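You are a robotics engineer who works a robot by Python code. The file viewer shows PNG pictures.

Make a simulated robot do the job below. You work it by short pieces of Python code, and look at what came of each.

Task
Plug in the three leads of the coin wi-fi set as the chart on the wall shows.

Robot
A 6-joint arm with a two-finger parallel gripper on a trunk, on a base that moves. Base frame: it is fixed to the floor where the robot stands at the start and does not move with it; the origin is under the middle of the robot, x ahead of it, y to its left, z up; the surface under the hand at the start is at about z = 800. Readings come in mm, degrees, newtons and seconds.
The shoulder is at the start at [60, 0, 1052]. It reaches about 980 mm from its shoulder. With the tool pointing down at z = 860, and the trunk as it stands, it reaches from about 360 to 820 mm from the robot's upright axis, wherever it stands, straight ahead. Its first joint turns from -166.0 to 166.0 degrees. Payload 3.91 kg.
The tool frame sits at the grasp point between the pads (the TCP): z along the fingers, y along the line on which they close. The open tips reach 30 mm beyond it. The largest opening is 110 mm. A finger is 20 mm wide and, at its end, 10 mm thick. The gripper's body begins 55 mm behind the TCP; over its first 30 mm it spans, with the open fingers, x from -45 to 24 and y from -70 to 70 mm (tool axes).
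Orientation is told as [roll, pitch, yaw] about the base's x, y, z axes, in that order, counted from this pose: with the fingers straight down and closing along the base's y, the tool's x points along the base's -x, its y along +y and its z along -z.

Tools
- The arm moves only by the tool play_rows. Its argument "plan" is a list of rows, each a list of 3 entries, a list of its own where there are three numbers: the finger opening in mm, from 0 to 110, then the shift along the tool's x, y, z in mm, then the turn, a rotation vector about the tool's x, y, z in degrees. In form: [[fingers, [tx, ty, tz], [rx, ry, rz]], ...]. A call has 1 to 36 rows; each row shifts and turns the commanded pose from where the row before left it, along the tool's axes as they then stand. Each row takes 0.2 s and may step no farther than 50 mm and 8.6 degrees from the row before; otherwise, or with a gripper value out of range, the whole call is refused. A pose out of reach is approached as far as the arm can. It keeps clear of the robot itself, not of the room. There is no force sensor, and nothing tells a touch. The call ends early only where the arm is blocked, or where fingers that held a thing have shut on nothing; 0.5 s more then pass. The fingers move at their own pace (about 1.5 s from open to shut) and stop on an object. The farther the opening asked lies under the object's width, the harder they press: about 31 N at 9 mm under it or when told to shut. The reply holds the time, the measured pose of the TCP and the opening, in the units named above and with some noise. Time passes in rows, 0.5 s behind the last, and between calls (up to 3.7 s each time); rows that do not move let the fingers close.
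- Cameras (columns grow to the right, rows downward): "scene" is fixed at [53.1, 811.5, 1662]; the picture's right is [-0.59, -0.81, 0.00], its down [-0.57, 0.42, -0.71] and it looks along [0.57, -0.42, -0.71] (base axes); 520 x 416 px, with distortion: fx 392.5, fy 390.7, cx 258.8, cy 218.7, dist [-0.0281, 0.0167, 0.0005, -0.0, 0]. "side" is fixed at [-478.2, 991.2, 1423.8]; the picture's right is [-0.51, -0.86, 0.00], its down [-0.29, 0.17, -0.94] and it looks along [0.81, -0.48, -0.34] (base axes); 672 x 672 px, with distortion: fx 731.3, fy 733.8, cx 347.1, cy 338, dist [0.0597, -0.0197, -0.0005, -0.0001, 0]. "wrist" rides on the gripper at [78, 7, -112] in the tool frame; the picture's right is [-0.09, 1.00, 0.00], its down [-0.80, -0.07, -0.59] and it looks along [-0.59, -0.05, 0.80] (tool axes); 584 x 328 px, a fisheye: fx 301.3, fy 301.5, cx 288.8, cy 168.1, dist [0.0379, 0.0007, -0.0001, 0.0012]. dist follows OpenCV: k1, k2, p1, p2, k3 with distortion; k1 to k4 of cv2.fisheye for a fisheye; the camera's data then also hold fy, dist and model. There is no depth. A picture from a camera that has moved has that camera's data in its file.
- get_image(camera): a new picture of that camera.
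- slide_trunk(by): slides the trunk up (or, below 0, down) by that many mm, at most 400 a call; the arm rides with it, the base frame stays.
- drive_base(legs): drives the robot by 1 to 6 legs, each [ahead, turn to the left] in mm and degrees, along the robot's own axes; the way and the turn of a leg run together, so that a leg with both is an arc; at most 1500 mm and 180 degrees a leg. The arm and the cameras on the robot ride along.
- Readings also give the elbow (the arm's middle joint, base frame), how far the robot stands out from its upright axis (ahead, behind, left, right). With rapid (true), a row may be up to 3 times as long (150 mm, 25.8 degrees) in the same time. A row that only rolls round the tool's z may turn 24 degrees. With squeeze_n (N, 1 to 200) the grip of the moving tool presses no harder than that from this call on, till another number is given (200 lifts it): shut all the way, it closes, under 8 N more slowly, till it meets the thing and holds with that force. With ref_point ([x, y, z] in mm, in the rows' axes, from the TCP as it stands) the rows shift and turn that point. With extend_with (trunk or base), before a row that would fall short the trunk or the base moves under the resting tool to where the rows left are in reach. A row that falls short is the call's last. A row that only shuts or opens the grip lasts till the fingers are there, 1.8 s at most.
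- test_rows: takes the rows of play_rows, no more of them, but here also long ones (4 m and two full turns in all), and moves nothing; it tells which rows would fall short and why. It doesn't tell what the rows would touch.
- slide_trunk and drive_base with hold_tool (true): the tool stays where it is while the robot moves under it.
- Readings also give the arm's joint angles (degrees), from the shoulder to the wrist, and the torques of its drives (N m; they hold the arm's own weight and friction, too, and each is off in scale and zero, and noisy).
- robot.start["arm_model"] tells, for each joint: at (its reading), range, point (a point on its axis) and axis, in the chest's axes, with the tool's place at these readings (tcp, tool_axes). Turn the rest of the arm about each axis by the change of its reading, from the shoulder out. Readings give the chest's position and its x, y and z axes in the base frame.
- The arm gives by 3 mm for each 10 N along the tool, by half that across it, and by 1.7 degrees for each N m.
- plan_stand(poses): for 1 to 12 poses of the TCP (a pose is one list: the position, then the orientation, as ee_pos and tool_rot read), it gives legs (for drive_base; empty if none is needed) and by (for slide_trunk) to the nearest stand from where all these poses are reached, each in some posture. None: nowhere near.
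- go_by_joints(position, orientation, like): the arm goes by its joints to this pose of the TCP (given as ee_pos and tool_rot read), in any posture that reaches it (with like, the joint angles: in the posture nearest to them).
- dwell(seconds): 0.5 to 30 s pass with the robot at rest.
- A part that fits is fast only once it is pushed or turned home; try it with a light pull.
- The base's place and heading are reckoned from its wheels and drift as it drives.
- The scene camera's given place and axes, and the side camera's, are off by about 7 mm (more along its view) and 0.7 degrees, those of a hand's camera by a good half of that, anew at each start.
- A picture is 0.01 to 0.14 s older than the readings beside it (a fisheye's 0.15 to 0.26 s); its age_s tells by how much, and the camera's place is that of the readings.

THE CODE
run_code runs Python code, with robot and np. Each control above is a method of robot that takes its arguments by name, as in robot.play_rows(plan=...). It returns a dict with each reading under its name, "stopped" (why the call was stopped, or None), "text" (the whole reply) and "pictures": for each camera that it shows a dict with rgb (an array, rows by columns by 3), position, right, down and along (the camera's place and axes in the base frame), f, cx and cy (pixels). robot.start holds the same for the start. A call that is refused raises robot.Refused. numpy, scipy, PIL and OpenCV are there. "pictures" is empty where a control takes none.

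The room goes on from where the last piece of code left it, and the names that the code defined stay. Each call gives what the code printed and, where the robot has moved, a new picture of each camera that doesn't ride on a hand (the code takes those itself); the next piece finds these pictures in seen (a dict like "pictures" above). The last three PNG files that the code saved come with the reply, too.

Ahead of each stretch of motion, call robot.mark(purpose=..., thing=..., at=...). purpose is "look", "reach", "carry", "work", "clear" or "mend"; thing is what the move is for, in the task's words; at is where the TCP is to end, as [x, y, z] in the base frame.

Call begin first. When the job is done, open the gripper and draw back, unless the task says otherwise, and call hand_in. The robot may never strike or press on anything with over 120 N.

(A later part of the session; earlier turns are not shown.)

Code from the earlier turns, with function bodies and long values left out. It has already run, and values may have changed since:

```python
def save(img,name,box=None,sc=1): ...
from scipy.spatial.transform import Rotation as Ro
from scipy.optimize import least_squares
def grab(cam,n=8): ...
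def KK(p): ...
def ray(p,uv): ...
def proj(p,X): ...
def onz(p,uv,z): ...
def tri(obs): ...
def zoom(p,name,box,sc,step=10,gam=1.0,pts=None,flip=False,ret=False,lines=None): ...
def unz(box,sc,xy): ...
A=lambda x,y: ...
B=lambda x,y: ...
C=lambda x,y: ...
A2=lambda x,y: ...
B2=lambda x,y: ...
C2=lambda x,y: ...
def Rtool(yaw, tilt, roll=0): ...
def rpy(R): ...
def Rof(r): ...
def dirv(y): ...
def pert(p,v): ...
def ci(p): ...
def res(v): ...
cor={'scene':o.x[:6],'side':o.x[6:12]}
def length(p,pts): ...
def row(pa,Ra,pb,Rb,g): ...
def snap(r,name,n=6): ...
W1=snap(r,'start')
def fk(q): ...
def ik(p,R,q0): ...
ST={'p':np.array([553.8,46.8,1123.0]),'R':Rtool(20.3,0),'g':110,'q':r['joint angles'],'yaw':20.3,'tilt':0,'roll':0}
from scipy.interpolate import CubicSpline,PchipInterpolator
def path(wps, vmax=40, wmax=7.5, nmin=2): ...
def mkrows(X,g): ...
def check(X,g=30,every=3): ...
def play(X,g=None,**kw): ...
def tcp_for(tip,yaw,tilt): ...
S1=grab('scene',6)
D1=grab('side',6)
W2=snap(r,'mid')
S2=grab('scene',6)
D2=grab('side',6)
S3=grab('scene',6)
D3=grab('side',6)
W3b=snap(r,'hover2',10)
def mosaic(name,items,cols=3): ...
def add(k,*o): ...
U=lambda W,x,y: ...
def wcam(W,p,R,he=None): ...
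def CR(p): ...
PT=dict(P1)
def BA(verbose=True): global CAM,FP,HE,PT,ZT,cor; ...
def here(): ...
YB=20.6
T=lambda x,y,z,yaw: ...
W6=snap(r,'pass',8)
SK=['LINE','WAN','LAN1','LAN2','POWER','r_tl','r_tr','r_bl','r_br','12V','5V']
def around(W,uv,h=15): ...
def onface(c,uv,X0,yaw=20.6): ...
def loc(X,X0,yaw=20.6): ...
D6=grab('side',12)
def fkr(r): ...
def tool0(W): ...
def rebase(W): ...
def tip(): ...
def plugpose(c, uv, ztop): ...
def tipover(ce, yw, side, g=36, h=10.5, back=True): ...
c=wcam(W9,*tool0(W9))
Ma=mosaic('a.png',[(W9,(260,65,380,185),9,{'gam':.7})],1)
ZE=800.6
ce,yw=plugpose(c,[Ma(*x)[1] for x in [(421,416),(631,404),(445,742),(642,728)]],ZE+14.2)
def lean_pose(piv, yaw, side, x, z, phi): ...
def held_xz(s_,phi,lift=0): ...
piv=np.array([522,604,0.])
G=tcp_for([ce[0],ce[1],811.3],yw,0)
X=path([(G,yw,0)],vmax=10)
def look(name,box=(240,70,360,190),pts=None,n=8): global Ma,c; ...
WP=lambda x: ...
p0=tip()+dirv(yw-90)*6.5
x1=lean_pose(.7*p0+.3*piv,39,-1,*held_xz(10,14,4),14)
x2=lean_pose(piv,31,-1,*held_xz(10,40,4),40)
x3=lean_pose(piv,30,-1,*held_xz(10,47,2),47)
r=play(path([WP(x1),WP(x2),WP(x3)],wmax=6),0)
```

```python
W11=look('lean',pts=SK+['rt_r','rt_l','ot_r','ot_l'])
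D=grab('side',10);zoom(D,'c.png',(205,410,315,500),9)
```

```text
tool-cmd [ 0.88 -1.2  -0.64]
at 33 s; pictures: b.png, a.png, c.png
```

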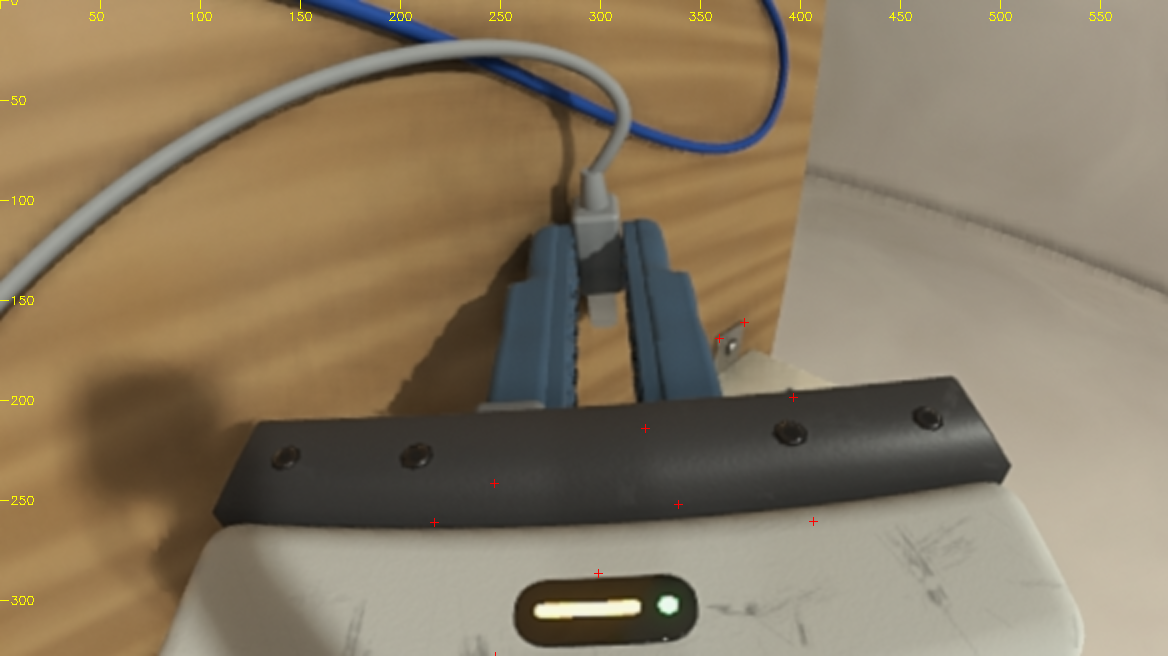

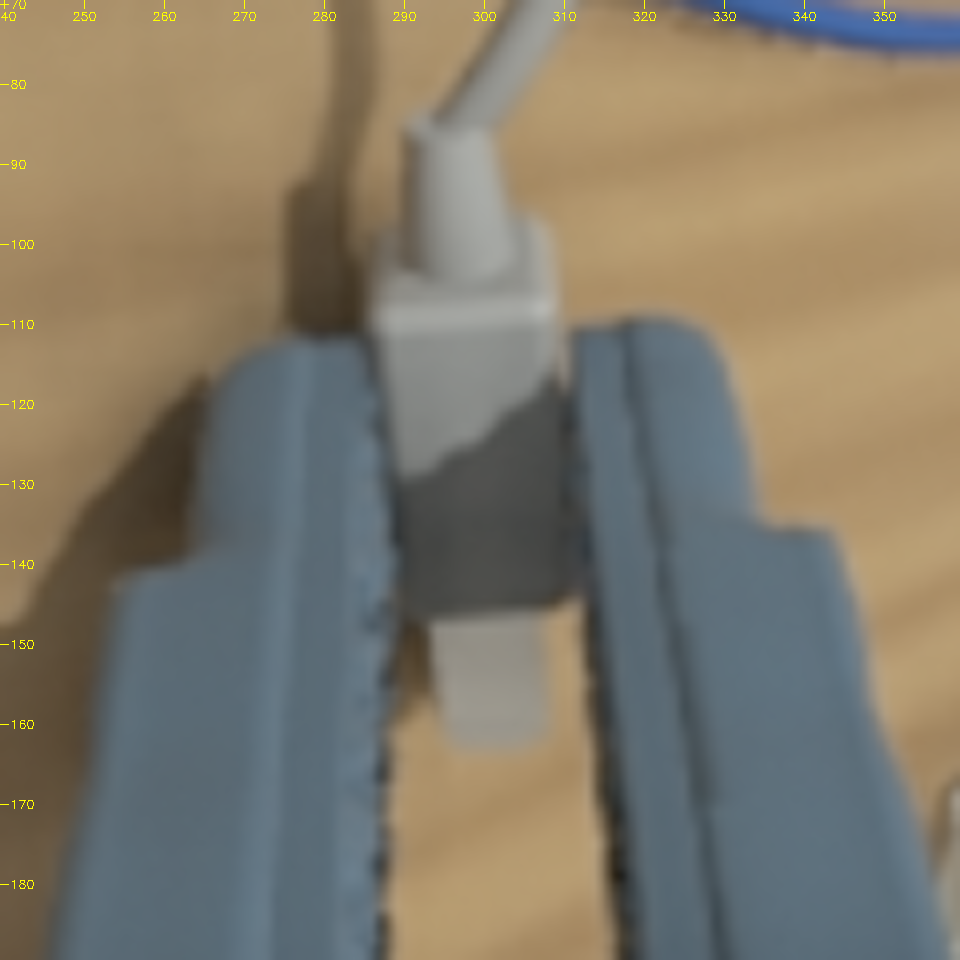

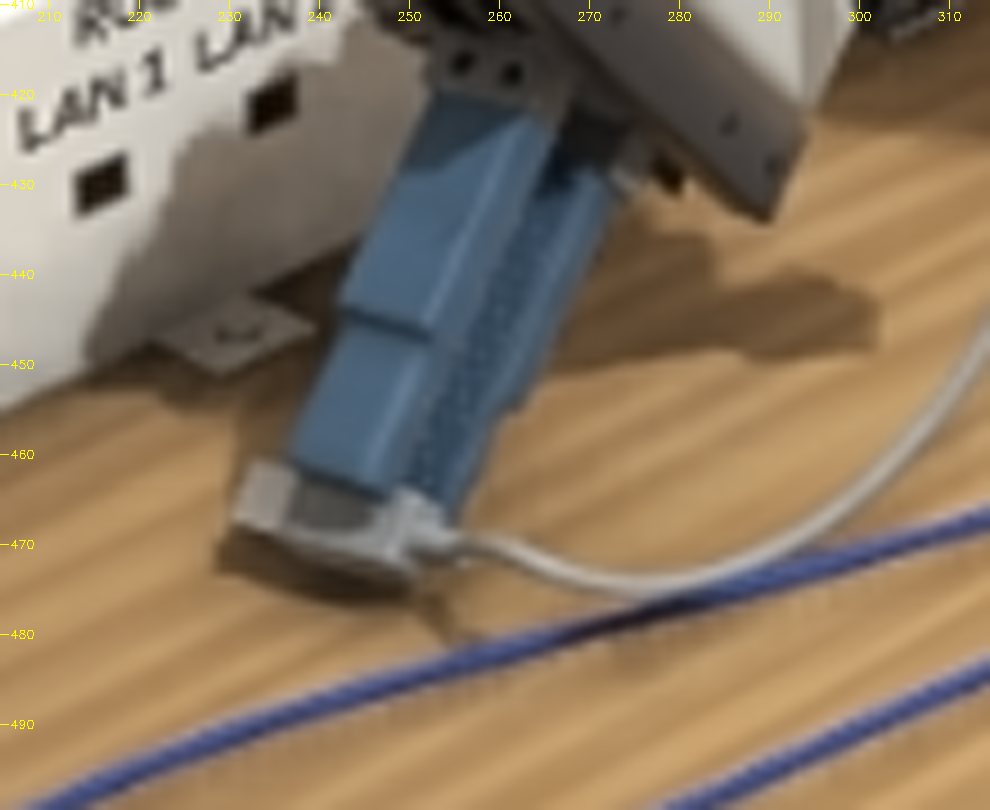

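```python
ST['p']=ST['p']+0.8*(c['tp']-ST['p'])
def wipe(piv,yaw,side,g=16.,phi0=47,s_=10):
    X=[lean_pose(piv,yaw,side,*held_xz(s_,phi0,.6),phi0)]*2
    for x,z,ph in [(-.5,16.9,41),(3,16.3,38),(7,15.8,36.5),(10.5,15.1,34),(13,14.5,32)]:
        a=np.radians(ph);X.append(lean_pose(piv,yaw,side,x+g/2*np.cos(a),z-g/2*np.sin(a),ph))
    return np.array(X),[0]+[g]*6
piv=tip()-dirv(30-90)*held_xz(10,47)[0]
r=play(*wipe(piv,30,-1))
```

```text
t 35.3 stopped None rows 7 open 16.5 cmd [540.55 572.14 836.3   30.     0.    32.  ] 
 meas-cmd [-0.55 -0.94  0.5 ] [ 0.04  0.14 -0.  ] fk-cmd [ 0.57 -0.49 -0.12] 
 q [-20.8, 43.1, 0.0, 78.3, 37.8, 58.2, -9.2] tq [0.64, -25.45, -0.53, -6.47, 0.54, 0.06, -0.01]
at 35 s; pictures: scene, side
```

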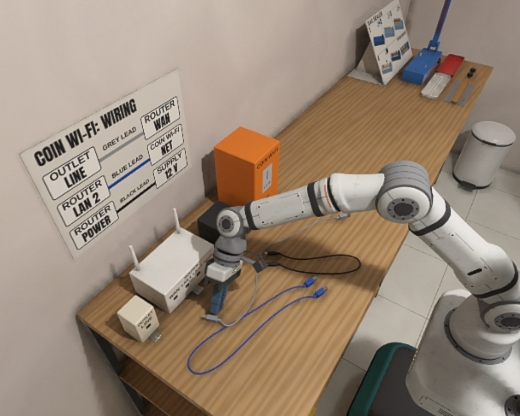

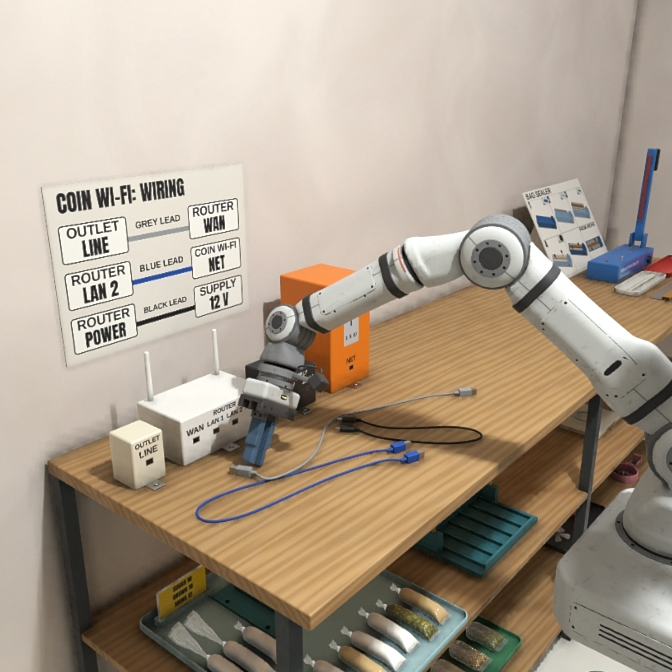

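```python
W12=look('wiped',box=(250,60,370,180))
D=grab('side',10);zoom(D,'c.png',(205,410,315,500),9)
```

```text
tool-cmd [-0.01 -0.79 -0.14]
at 35 s; pictures: b.png, a.png, c.png
```

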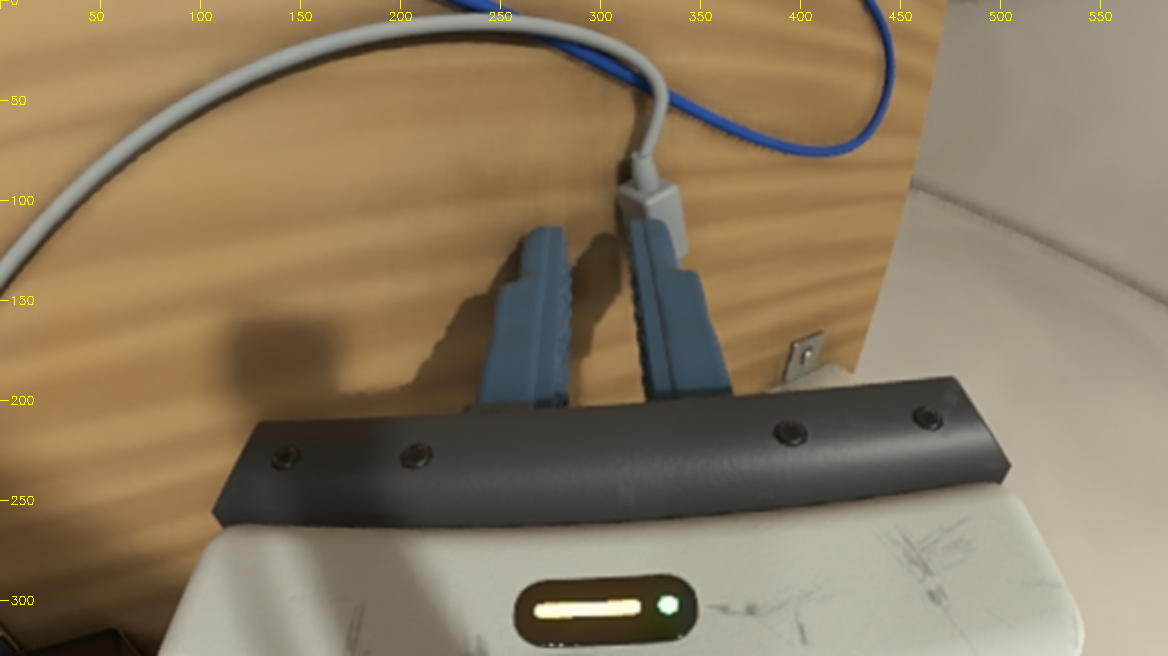

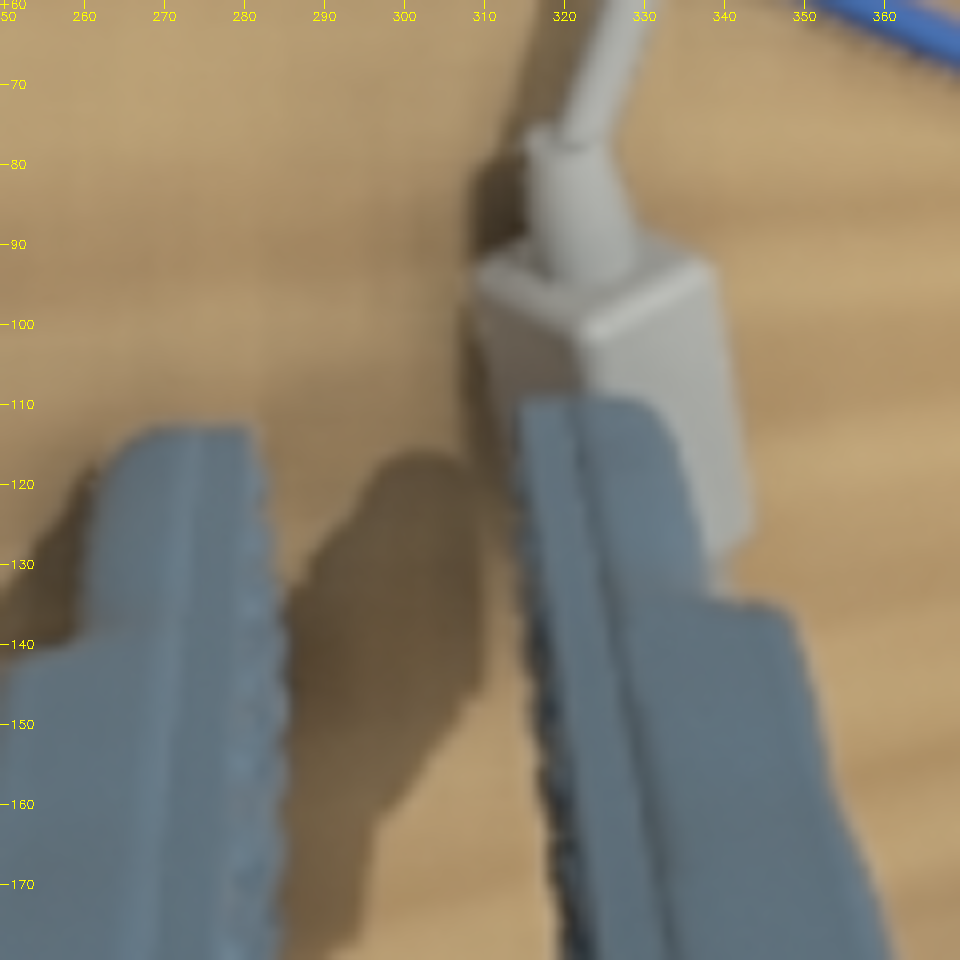

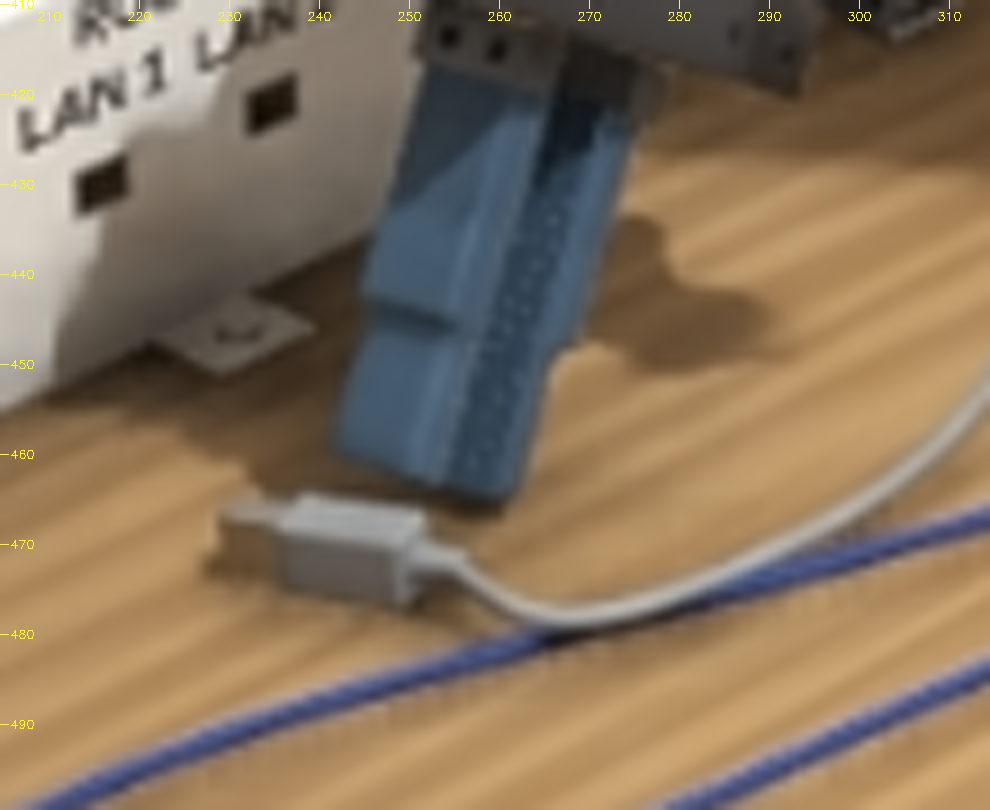

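```python
def boxlines(lo,hi):
    L=[]
    for a in range(3):
        o=[i for i in range(3) if i!=a]
        for u in (lo,hi):
            for v in (lo,hi):
                p=np.zeros((2,3));p[:,o[0]]=u[o[0]];p[:,o[1]]=v[o[1]];p[0,a]=lo[a];p[1,a]=hi[a];L.append(p)
    return L
def ov(Dx,W,cam,h=45,sc=6,model=True):
    cc=pert(Dx,cor[cam]);p,R=tool0(W);g=W['r']['opening']/2
    Ls=boxlines((-24,-54,-75),(24,54,-55))+[np.array([[-10,y,30],[10,y,30]]) for y in (-g,g)]
    u,v=proj(cc,p+R@[0,0,-55])
    return (Dx,(u-h,v-h,u+h,v+h),sc,{'gam':.6,'lines':[proj(cc,p+L@R.T) for L in Ls] if model else None})
D12=D;S12=grab('scene',8)
mosaic('a.png',[ov(D1,W1,'side'),ov(D2,W2,'side'),ov(D3,W3b,'side'),ov(D12,W12,'side')],2)
mosaic('b.png',[ov(D1,W1,'side',model=False),ov(D2,W2,'side',model=False),ov(D3,W3b,'side',model=False),ov(D12,W12,'side',model=False)],2)
mosaic('c.png',[ov(S1,W1,'scene',34,8),ov(S2,W2,'scene',34,8),ov(S3,W3b,'scene',34,8),ov(D6,W6,'side')],2)
```

```text
at 35 s; pictures: a.png, b.png, c.png
```

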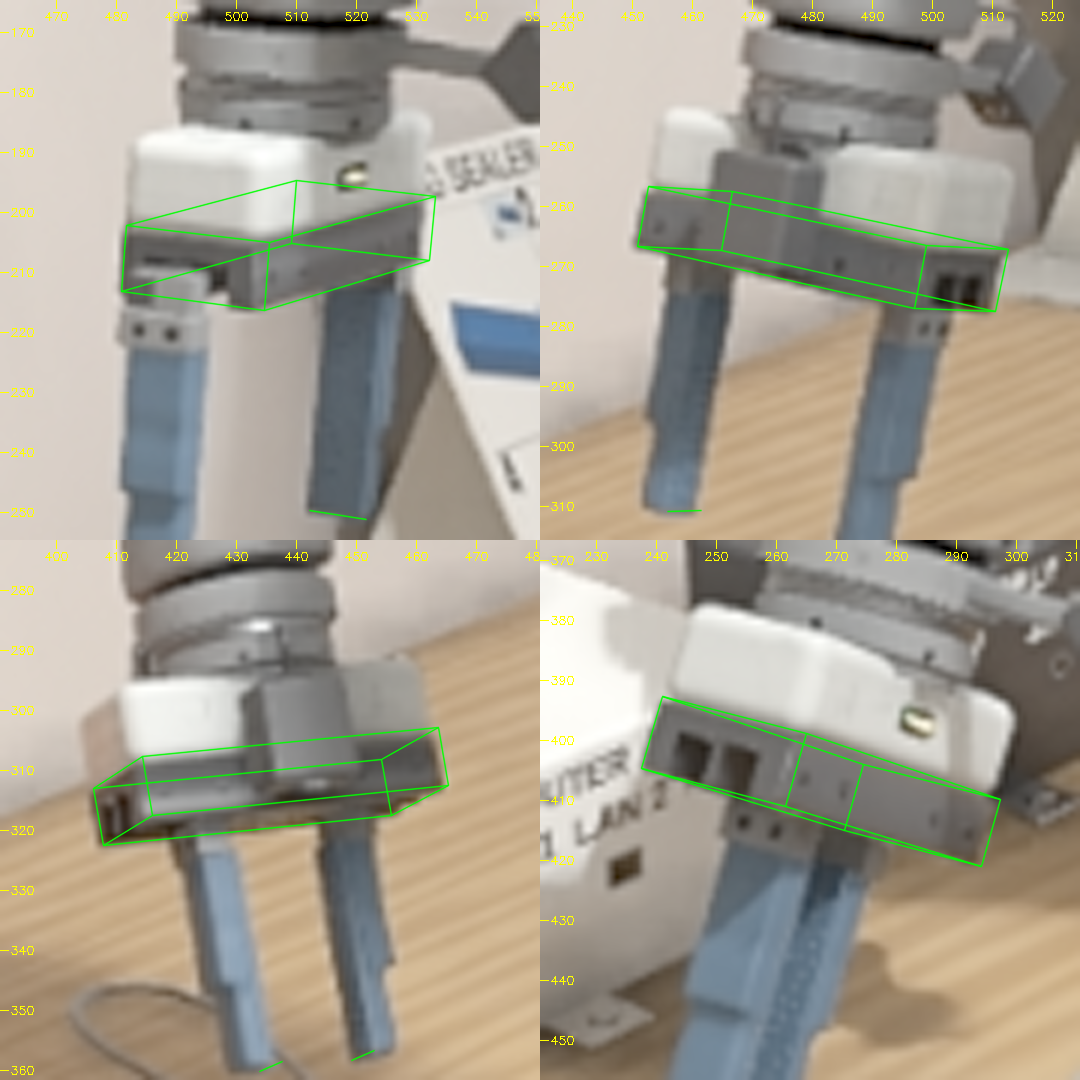

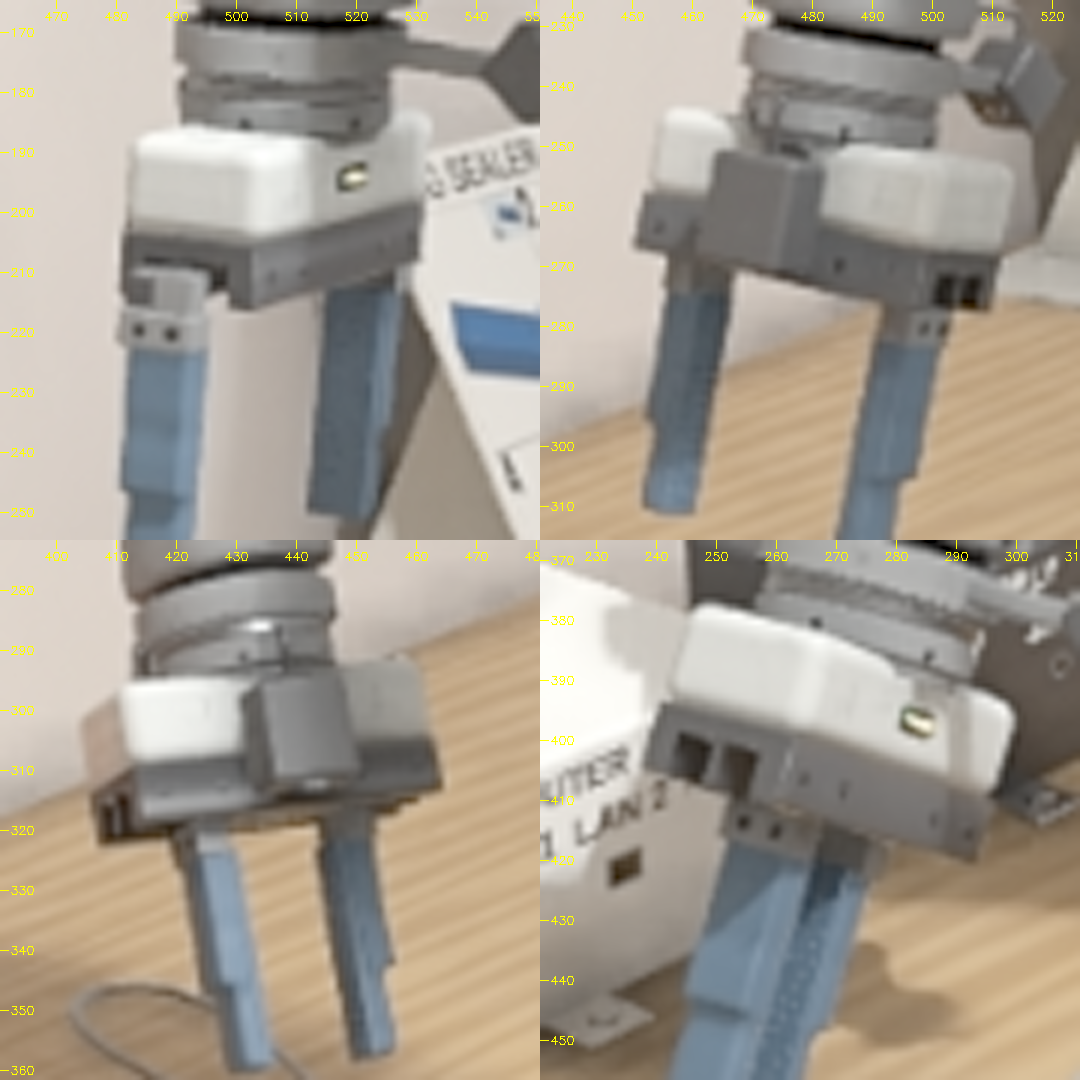

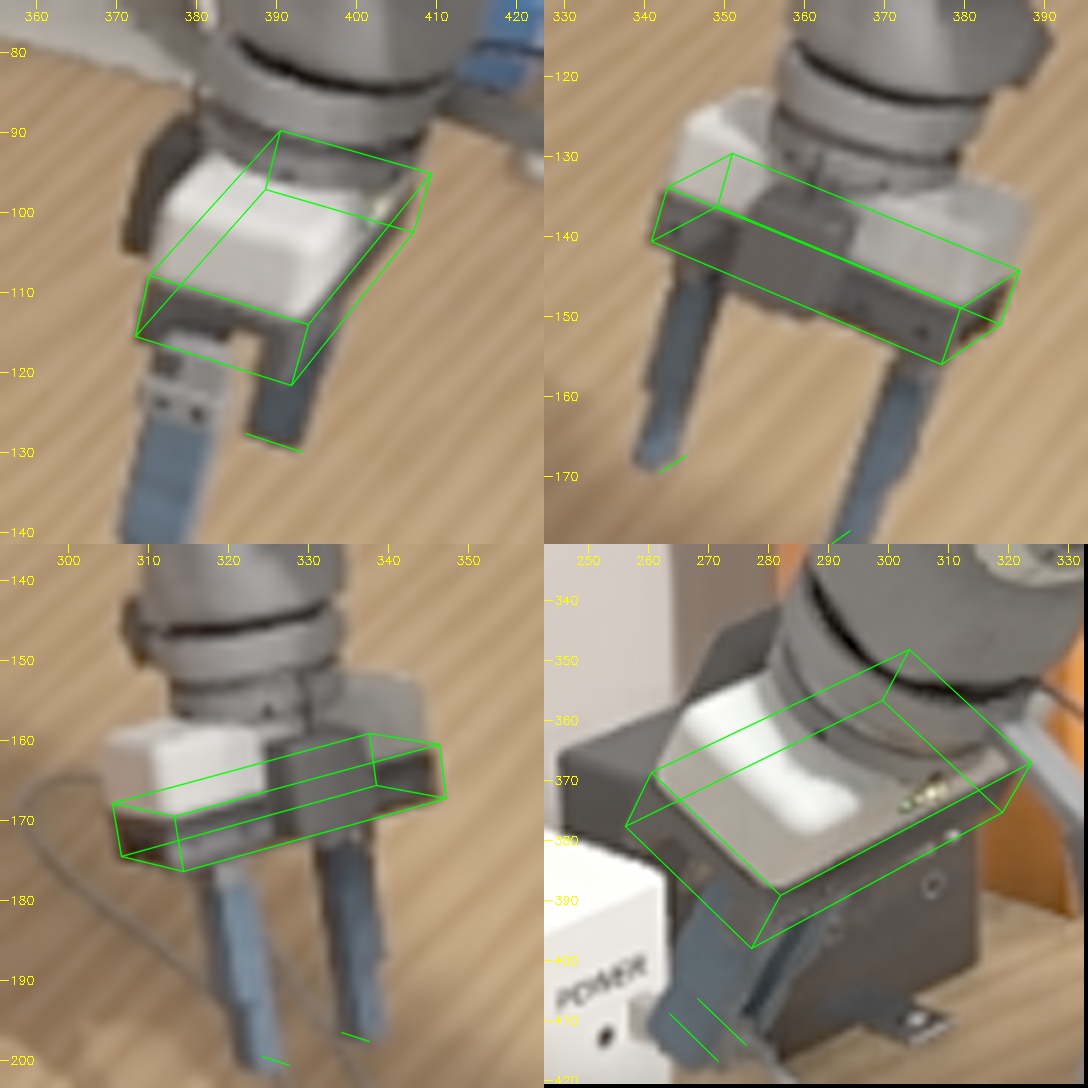

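```python
def Rtool(yaw,tilt,roll=0,pitch=0):
    E=lambda a,v:Ro.from_euler(a,v,degrees=True).as_matrix()
    return E('z',yaw)@E('y',pitch)@E('x',roll)@E('y',-tilt)@np.diag([-1.,1,-1])
ST['pitch']=0
def here(): return np.r_[ST['p'],ST['yaw'],ST['tilt'],ST['roll'],ST['pitch']]
def pose(pt,yaw,tilt,roll=0,pitch=0,ref=(0,0,30)):
    return np.r_[np.array(pt,float)-Rtool(yaw,tilt,roll,pitch)@np.array(ref,float),yaw,tilt,roll,pitch]
def path(wps,vmax=40,wmax=7.5,nmin=2,ref=(0,0,30)):
    ref=np.array(ref,float)
    Q=np.array([here()]+list(wps));Q[:,:3]+=[Rtool(*q[3:])@ref for q in Q]
    cost=lambda d:np.maximum(np.linalg.norm(d[:,:3],axis=1)/vmax,np.linalg.norm(d[:,3:],axis=1)/wmax)+1e-9
    u=np.r_[0,np.cumsum(np.sqrt(cost(np.diff(Q,axis=0))))]
    sp=PchipInterpolator(u,Q);uu=np.linspace(0,u[-1],400);X=sp(uu)
    Rs=Ro.from_matrix([Rtool(*x[3:]) for x in X]);ang=np.degrees((Rs[:-1].inv()*Rs[1:]).magnitude())
    c_=np.r_[0,np.cumsum(np.maximum(np.linalg.norm(np.diff(X[:,:3],axis=0),axis=1)/vmax,ang/wmax)+1e-9)]
    n=nmin
    while True:
        k=np.arange(n)+.5;v=np.minimum(1,np.minimum(k,n-k)/2.5)
        if v.sum()>=c_[-1]: break
        n+=1
    X=sp(np.interp(np.cumsum(v)/v.sum()*c_[-1],c_,uu));X[:,:3]-=[Rtool(*q[3:])@ref for q in X]
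    return X
def mkrows(X,g):
    p,R=ST['p'],ST['R'];rows=[]
    for i,x in enumerate(X):
        Rb=Rtool(*x[3:]);rows.append(row(p,R,x[:3],Rb,g[i] if hasattr(g,'__len__') else g));p,R=x[:3],Rb
    return rows
BODY=np.array([(x,y,z) for x in(-24,24) for y in(-54,54) for z in(-55,-104)]+[(-45,y,z) for y in(-14,14) for z in(-60,-102)]+[(x,y,z) for x in(60,112) for y in(-20,26) for z in(-105,-155)],float)
def clear(x):
    R=Rtool(*x[3:]);P=x[:3]+BODY@R.T;w=x[:3]-R[:,2]*205
    return round(P[:,2].min()-ZE,1),round(w[2]-66-ZE),round(((PT['WAN']-P)@dirv(YB)).min())
def check(X,g=30,every=3):
    q=ST['q']
    for i,x in enumerate(X):
        q,e=ik(x[:3],Rtool(*x[3:]),q)
        if i%every==0 or i==len(X)-1: print(i,x.round(1),q.round(0),round(e,2),'clear',*clear(x))
    print(robot.test_rows(plan=mkrows(X[:36],g))['text'])
def play(X,g=None,**kw):
    if g is None:g=ST['g']
    r=robot.play_rows(plan=mkrows(X,g),**kw)
    x=X[-1];ST.update(p=x[:3].copy(),R=Rtool(*x[3:]),yaw=x[3],tilt=x[4],roll=x[5],pitch=x[6],g=g[-1] if hasattr(g,'__len__') else g,q=r['joint angles'])
    r['cmd']=(ST['p'].copy(),ST['R'].copy())
    a,b=fkr(r)
    print('t',r['time_s'],'stopped',r['stopped'],'rows',len(X),'open',r['opening'],'cmd',x.round(2),'\n meas-cmd',(np.array(r['ee_pos'])-x[:3]).round(2),np.degrees(Ro.from_matrix(Rof(r['tool_rot'])@ST['R'].T).as_rotvec()).round(2),'fk-cmd',(a-x[:3]).round(2),'\n q',r['joint angles'],'tq',r['joint torques'],'chest z',r['chest position'][2])
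    return r
a_,b_,d_=[onz(c,Ma(*x)[1],ZE+14.3) for x in [(590,332),(714,264),(758,528)]]
ax=d_-b_;yw=np.degrees(np.arctan2(ax[1],ax[0]));ce=(a_+b_)/2+dirv(yw)*12;print(a_,b_,d_,yw,ce)
def grip_pose(ce,yw,h1=5.5,back=8.5,pre=-11,tilt=30):
    # the left pad's lowest corner meets the plug's left face at height h1
    P=np.array([ce[0],ce[1],ZE+h1])-dirv(yw)*back+dirv(yw+90)*6.5
    return pose(P,yw,tilt,pre,ref=(9.7,7.2,30))
Gp=grip_pose(ce,yw);print(Gp,clear(Gp))
up=lambda x,dz:x+np.r_[0,0,dz,0,0,0,0]
ST['p']=ST['p']+0.6*(c['tp']-ST['p'])
robot.mark(purpose='mend',thing='grey lead, first plug: take it up again as it lies',at=[float(x) for x in Gp[:3].round()])
X=path([pose(tip()+[0,0,14],30,3,27),up(Gp,17)]);check(X)
r=play(X,[16]+[32]*(len(X)-1),squeeze_n=200)
```

```text
[514.304 591.362 814.9  ] [507.053 599.967 814.9  ] [524.726 614.849 814.9  ] 40.10183465403687 [519.857 603.394 814.9  ]
[504.884 597.733 837.738  40.102  30.    -11.      0.   ] (np.float64(61.8), 145, 107)
0 [540.  572.  842.5  30.    0.7  30.8   0. ] [-21.  42.   0.  79.  36.  58.  -8.] 0.0 clear 61.3 152 37
3 [529.3 579.5 856.2  32.   10.8  15.5   0. ] [-28.  37.   0.  83.  16.  47.   8.] 0.0 clear 88.9 184 60
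6 [513.8 591.6 856.7  37.   22.9  -1.3   0. ] [-36.  34.   0.  88. -14.  37.  28.] 0.0 clear 96.2 179 88
9 [504.9 597.7 854.7  40.1  30.  -11.    0. ] [-40.  34.   0.  92. -36.  33.  44.] 0.0 clear 78.8 162 107
every row is in reach
t 37.6 stopped None rows 10 open 32.1 cmd [504.88 597.73 854.74  40.1   30.   -11.     0.  ] 
 meas-cmd [-2.38  1.97  1.66] [ 0.11 -0.04  0.14] fk-cmd [-0.64  1.62  1.98] 
 q [-39.7, 33.7, 0.0, 92.0, -35.9, 33.4, 43.6] tq [1.1, -22.89, -0.63, -6.57, -0.22, -0.13, -0.07] chest z 904.0
at 38 s; pictures: scene, side
```

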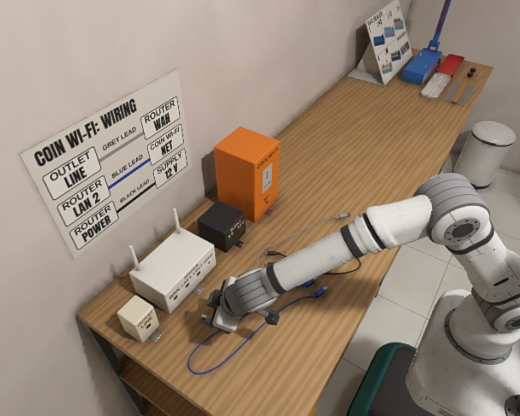

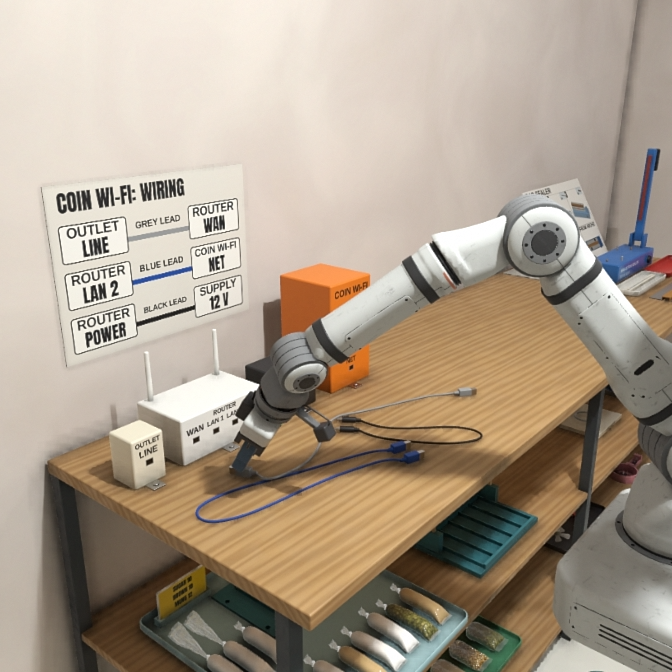

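```python
W13=look('re1',box=(240,55,360,175))
def plug_lines(P,R):
    # P body centre; R columns: axis, 13 mm side, 15 mm side
    Ls=boxlines((-12.5,-6.5,-7.5),(12.5,6.5,7.5))+boxlines((12.5,-4,-5.85),(25,4,5.85))
    return [P+L@R.T for L in Ls]
Rz=lambda y:Ro.from_euler('z',y,degrees=True).as_matrix()
zoom(W13,'c.png',(240,55,360,175),8,gam=.7,lines=[proj(c,L) for L in plug_lines(np.r_[ce[:2],ZE+7.5],Rz(yw))])
```

```text
tool-cmd [-2.14  1.56  1.53]
at 38 s; pictures: b.png, a.png, c.png
```

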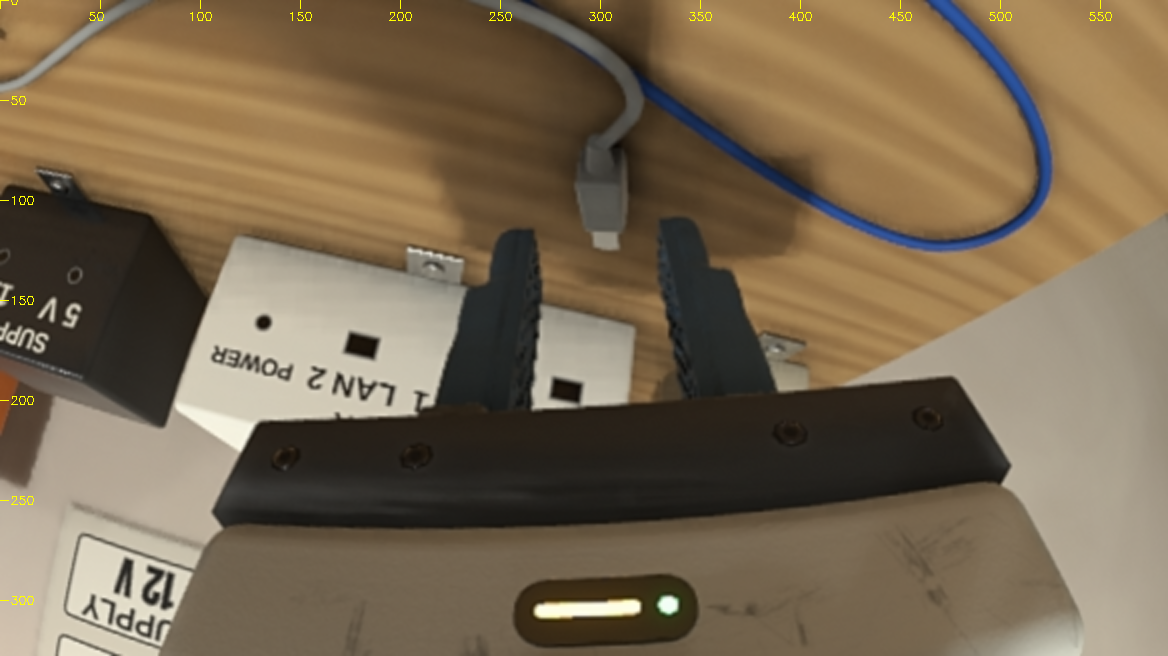

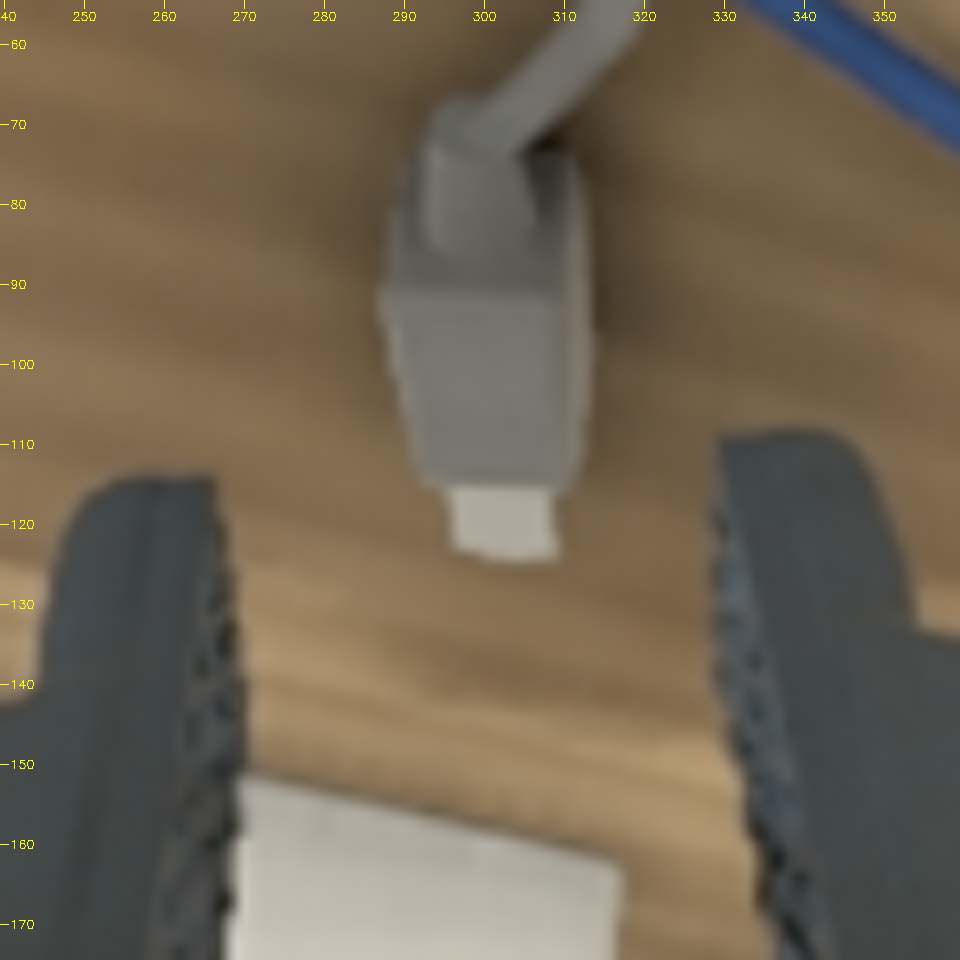

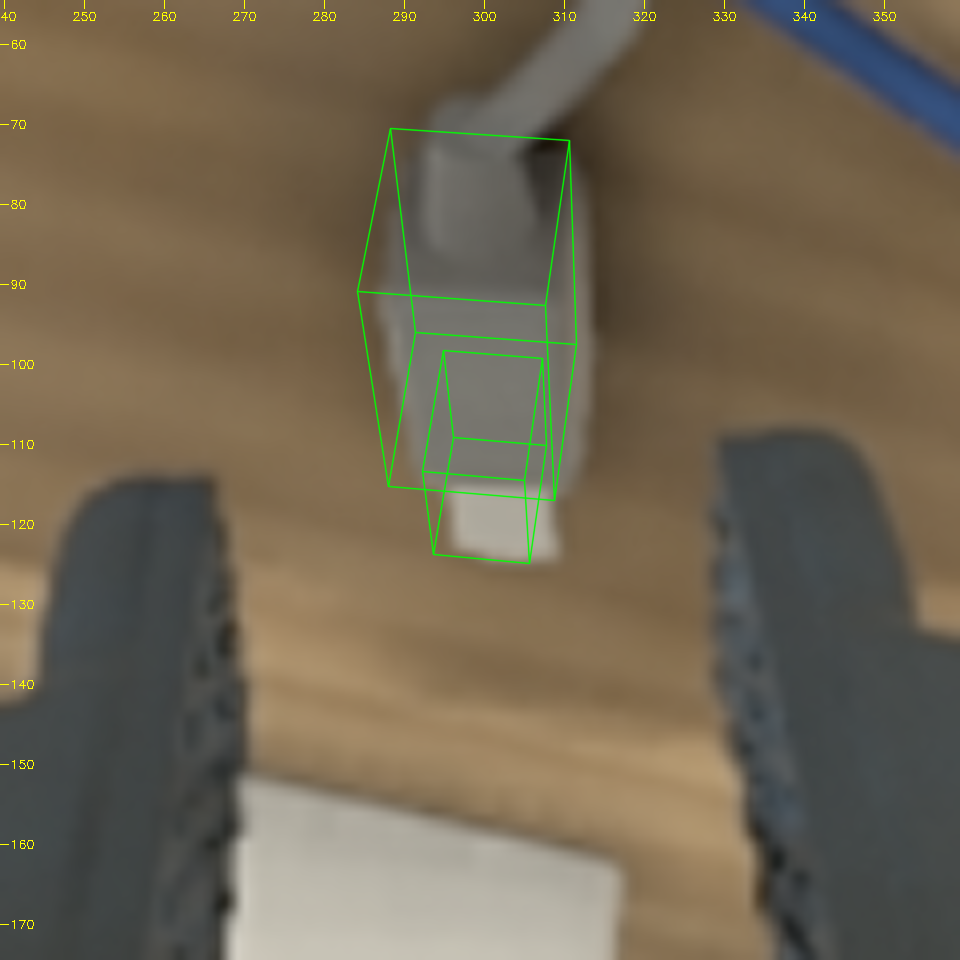

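```python
def fitplug(c,obs,ce0,yw0):
    # obs: list of (point in the plug's axes, pixel); the plug rests on edge on the table
    def f(v): return np.concatenate([proj(c,np.r_[v[:2],ZE+7.5]+Rz(v[2])@np.array(P))-uv for P,uv in obs])
    o=least_squares(f,[ce0[0],ce0[1],yw0]);print('plug',o.x.round(2),o.fun.round(1));return np.r_[o.x[:2],ZE+7.5],o.x[2]
REAR,FRONT,NOSE=(-12.1,0,7.1),(12.1,0,7.1),(25,0,5.5)
ce,yw=fitplug(c,[(REAR,Ma(470,294)[1]),(FRONT,Ma(496,487)[1]),(NOSE,Ma(506,558)[1])],ce,yw)
ST['p']=ST['p']+0.7*(c['tp']-ST['p'])
Gp=grip_pose(ce,yw,h1=5.8)
X=path([Gp],vmax=12)
r=play(np.vstack([X,X[-1]]),[24]*len(X)+[0])
```

```text
plug [518.67 604.47  41.38] [ 0.1  0.2 -0.2 -0.   0.2 -0.3]
t 39.4 stopped None rows 5 open 12.0 cmd [503.83 598.48 838.04  41.38  30.   -11.     0.  ] 
 meas-cmd [ 1.47 -1.78 -0.54] [ 0.24 -0.04  0.11] fk-cmd [ 2.18 -0.95  0.5 ] 
 q [-39.3, 34.8, 0.0, 93.3, -37.6, 30.7, 44.4] tq [1.22, -22.51, -0.69, -6.05, -0.22, -0.19, -0.04] chest z 904.0
at 39 s; pictures: scene, side
```

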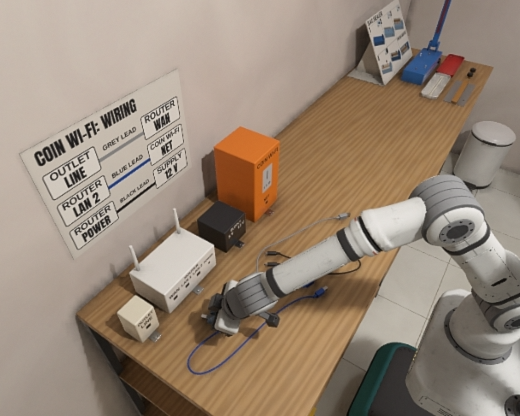

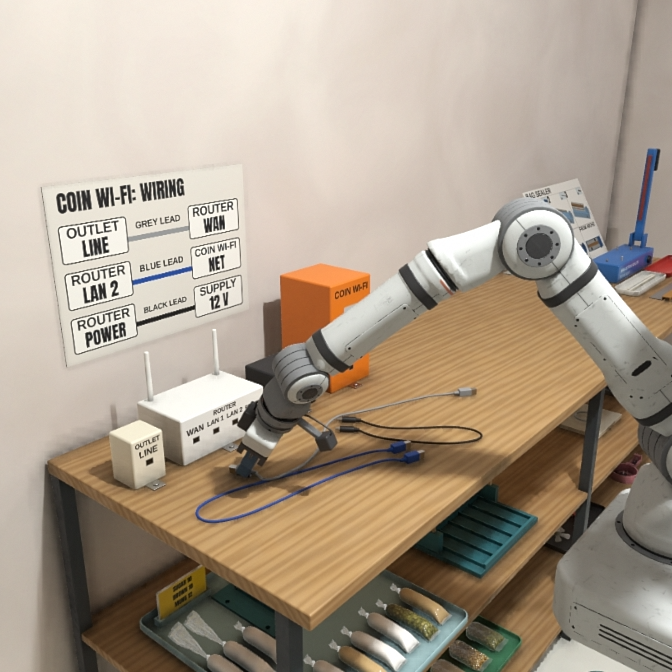

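```python
W14=look('grip2',box=(240,70,360,190))
zoom(W14,'c.png',(240,70,360,190),8,gam=.7,lines=[proj(c,L) for L in plug_lines(ce,Rz(yw))])
```

```text
tool-cmd [ 1.54 -1.32 -0.2 ]
at 39 s; pictures: b.png, a.png, c.png
```

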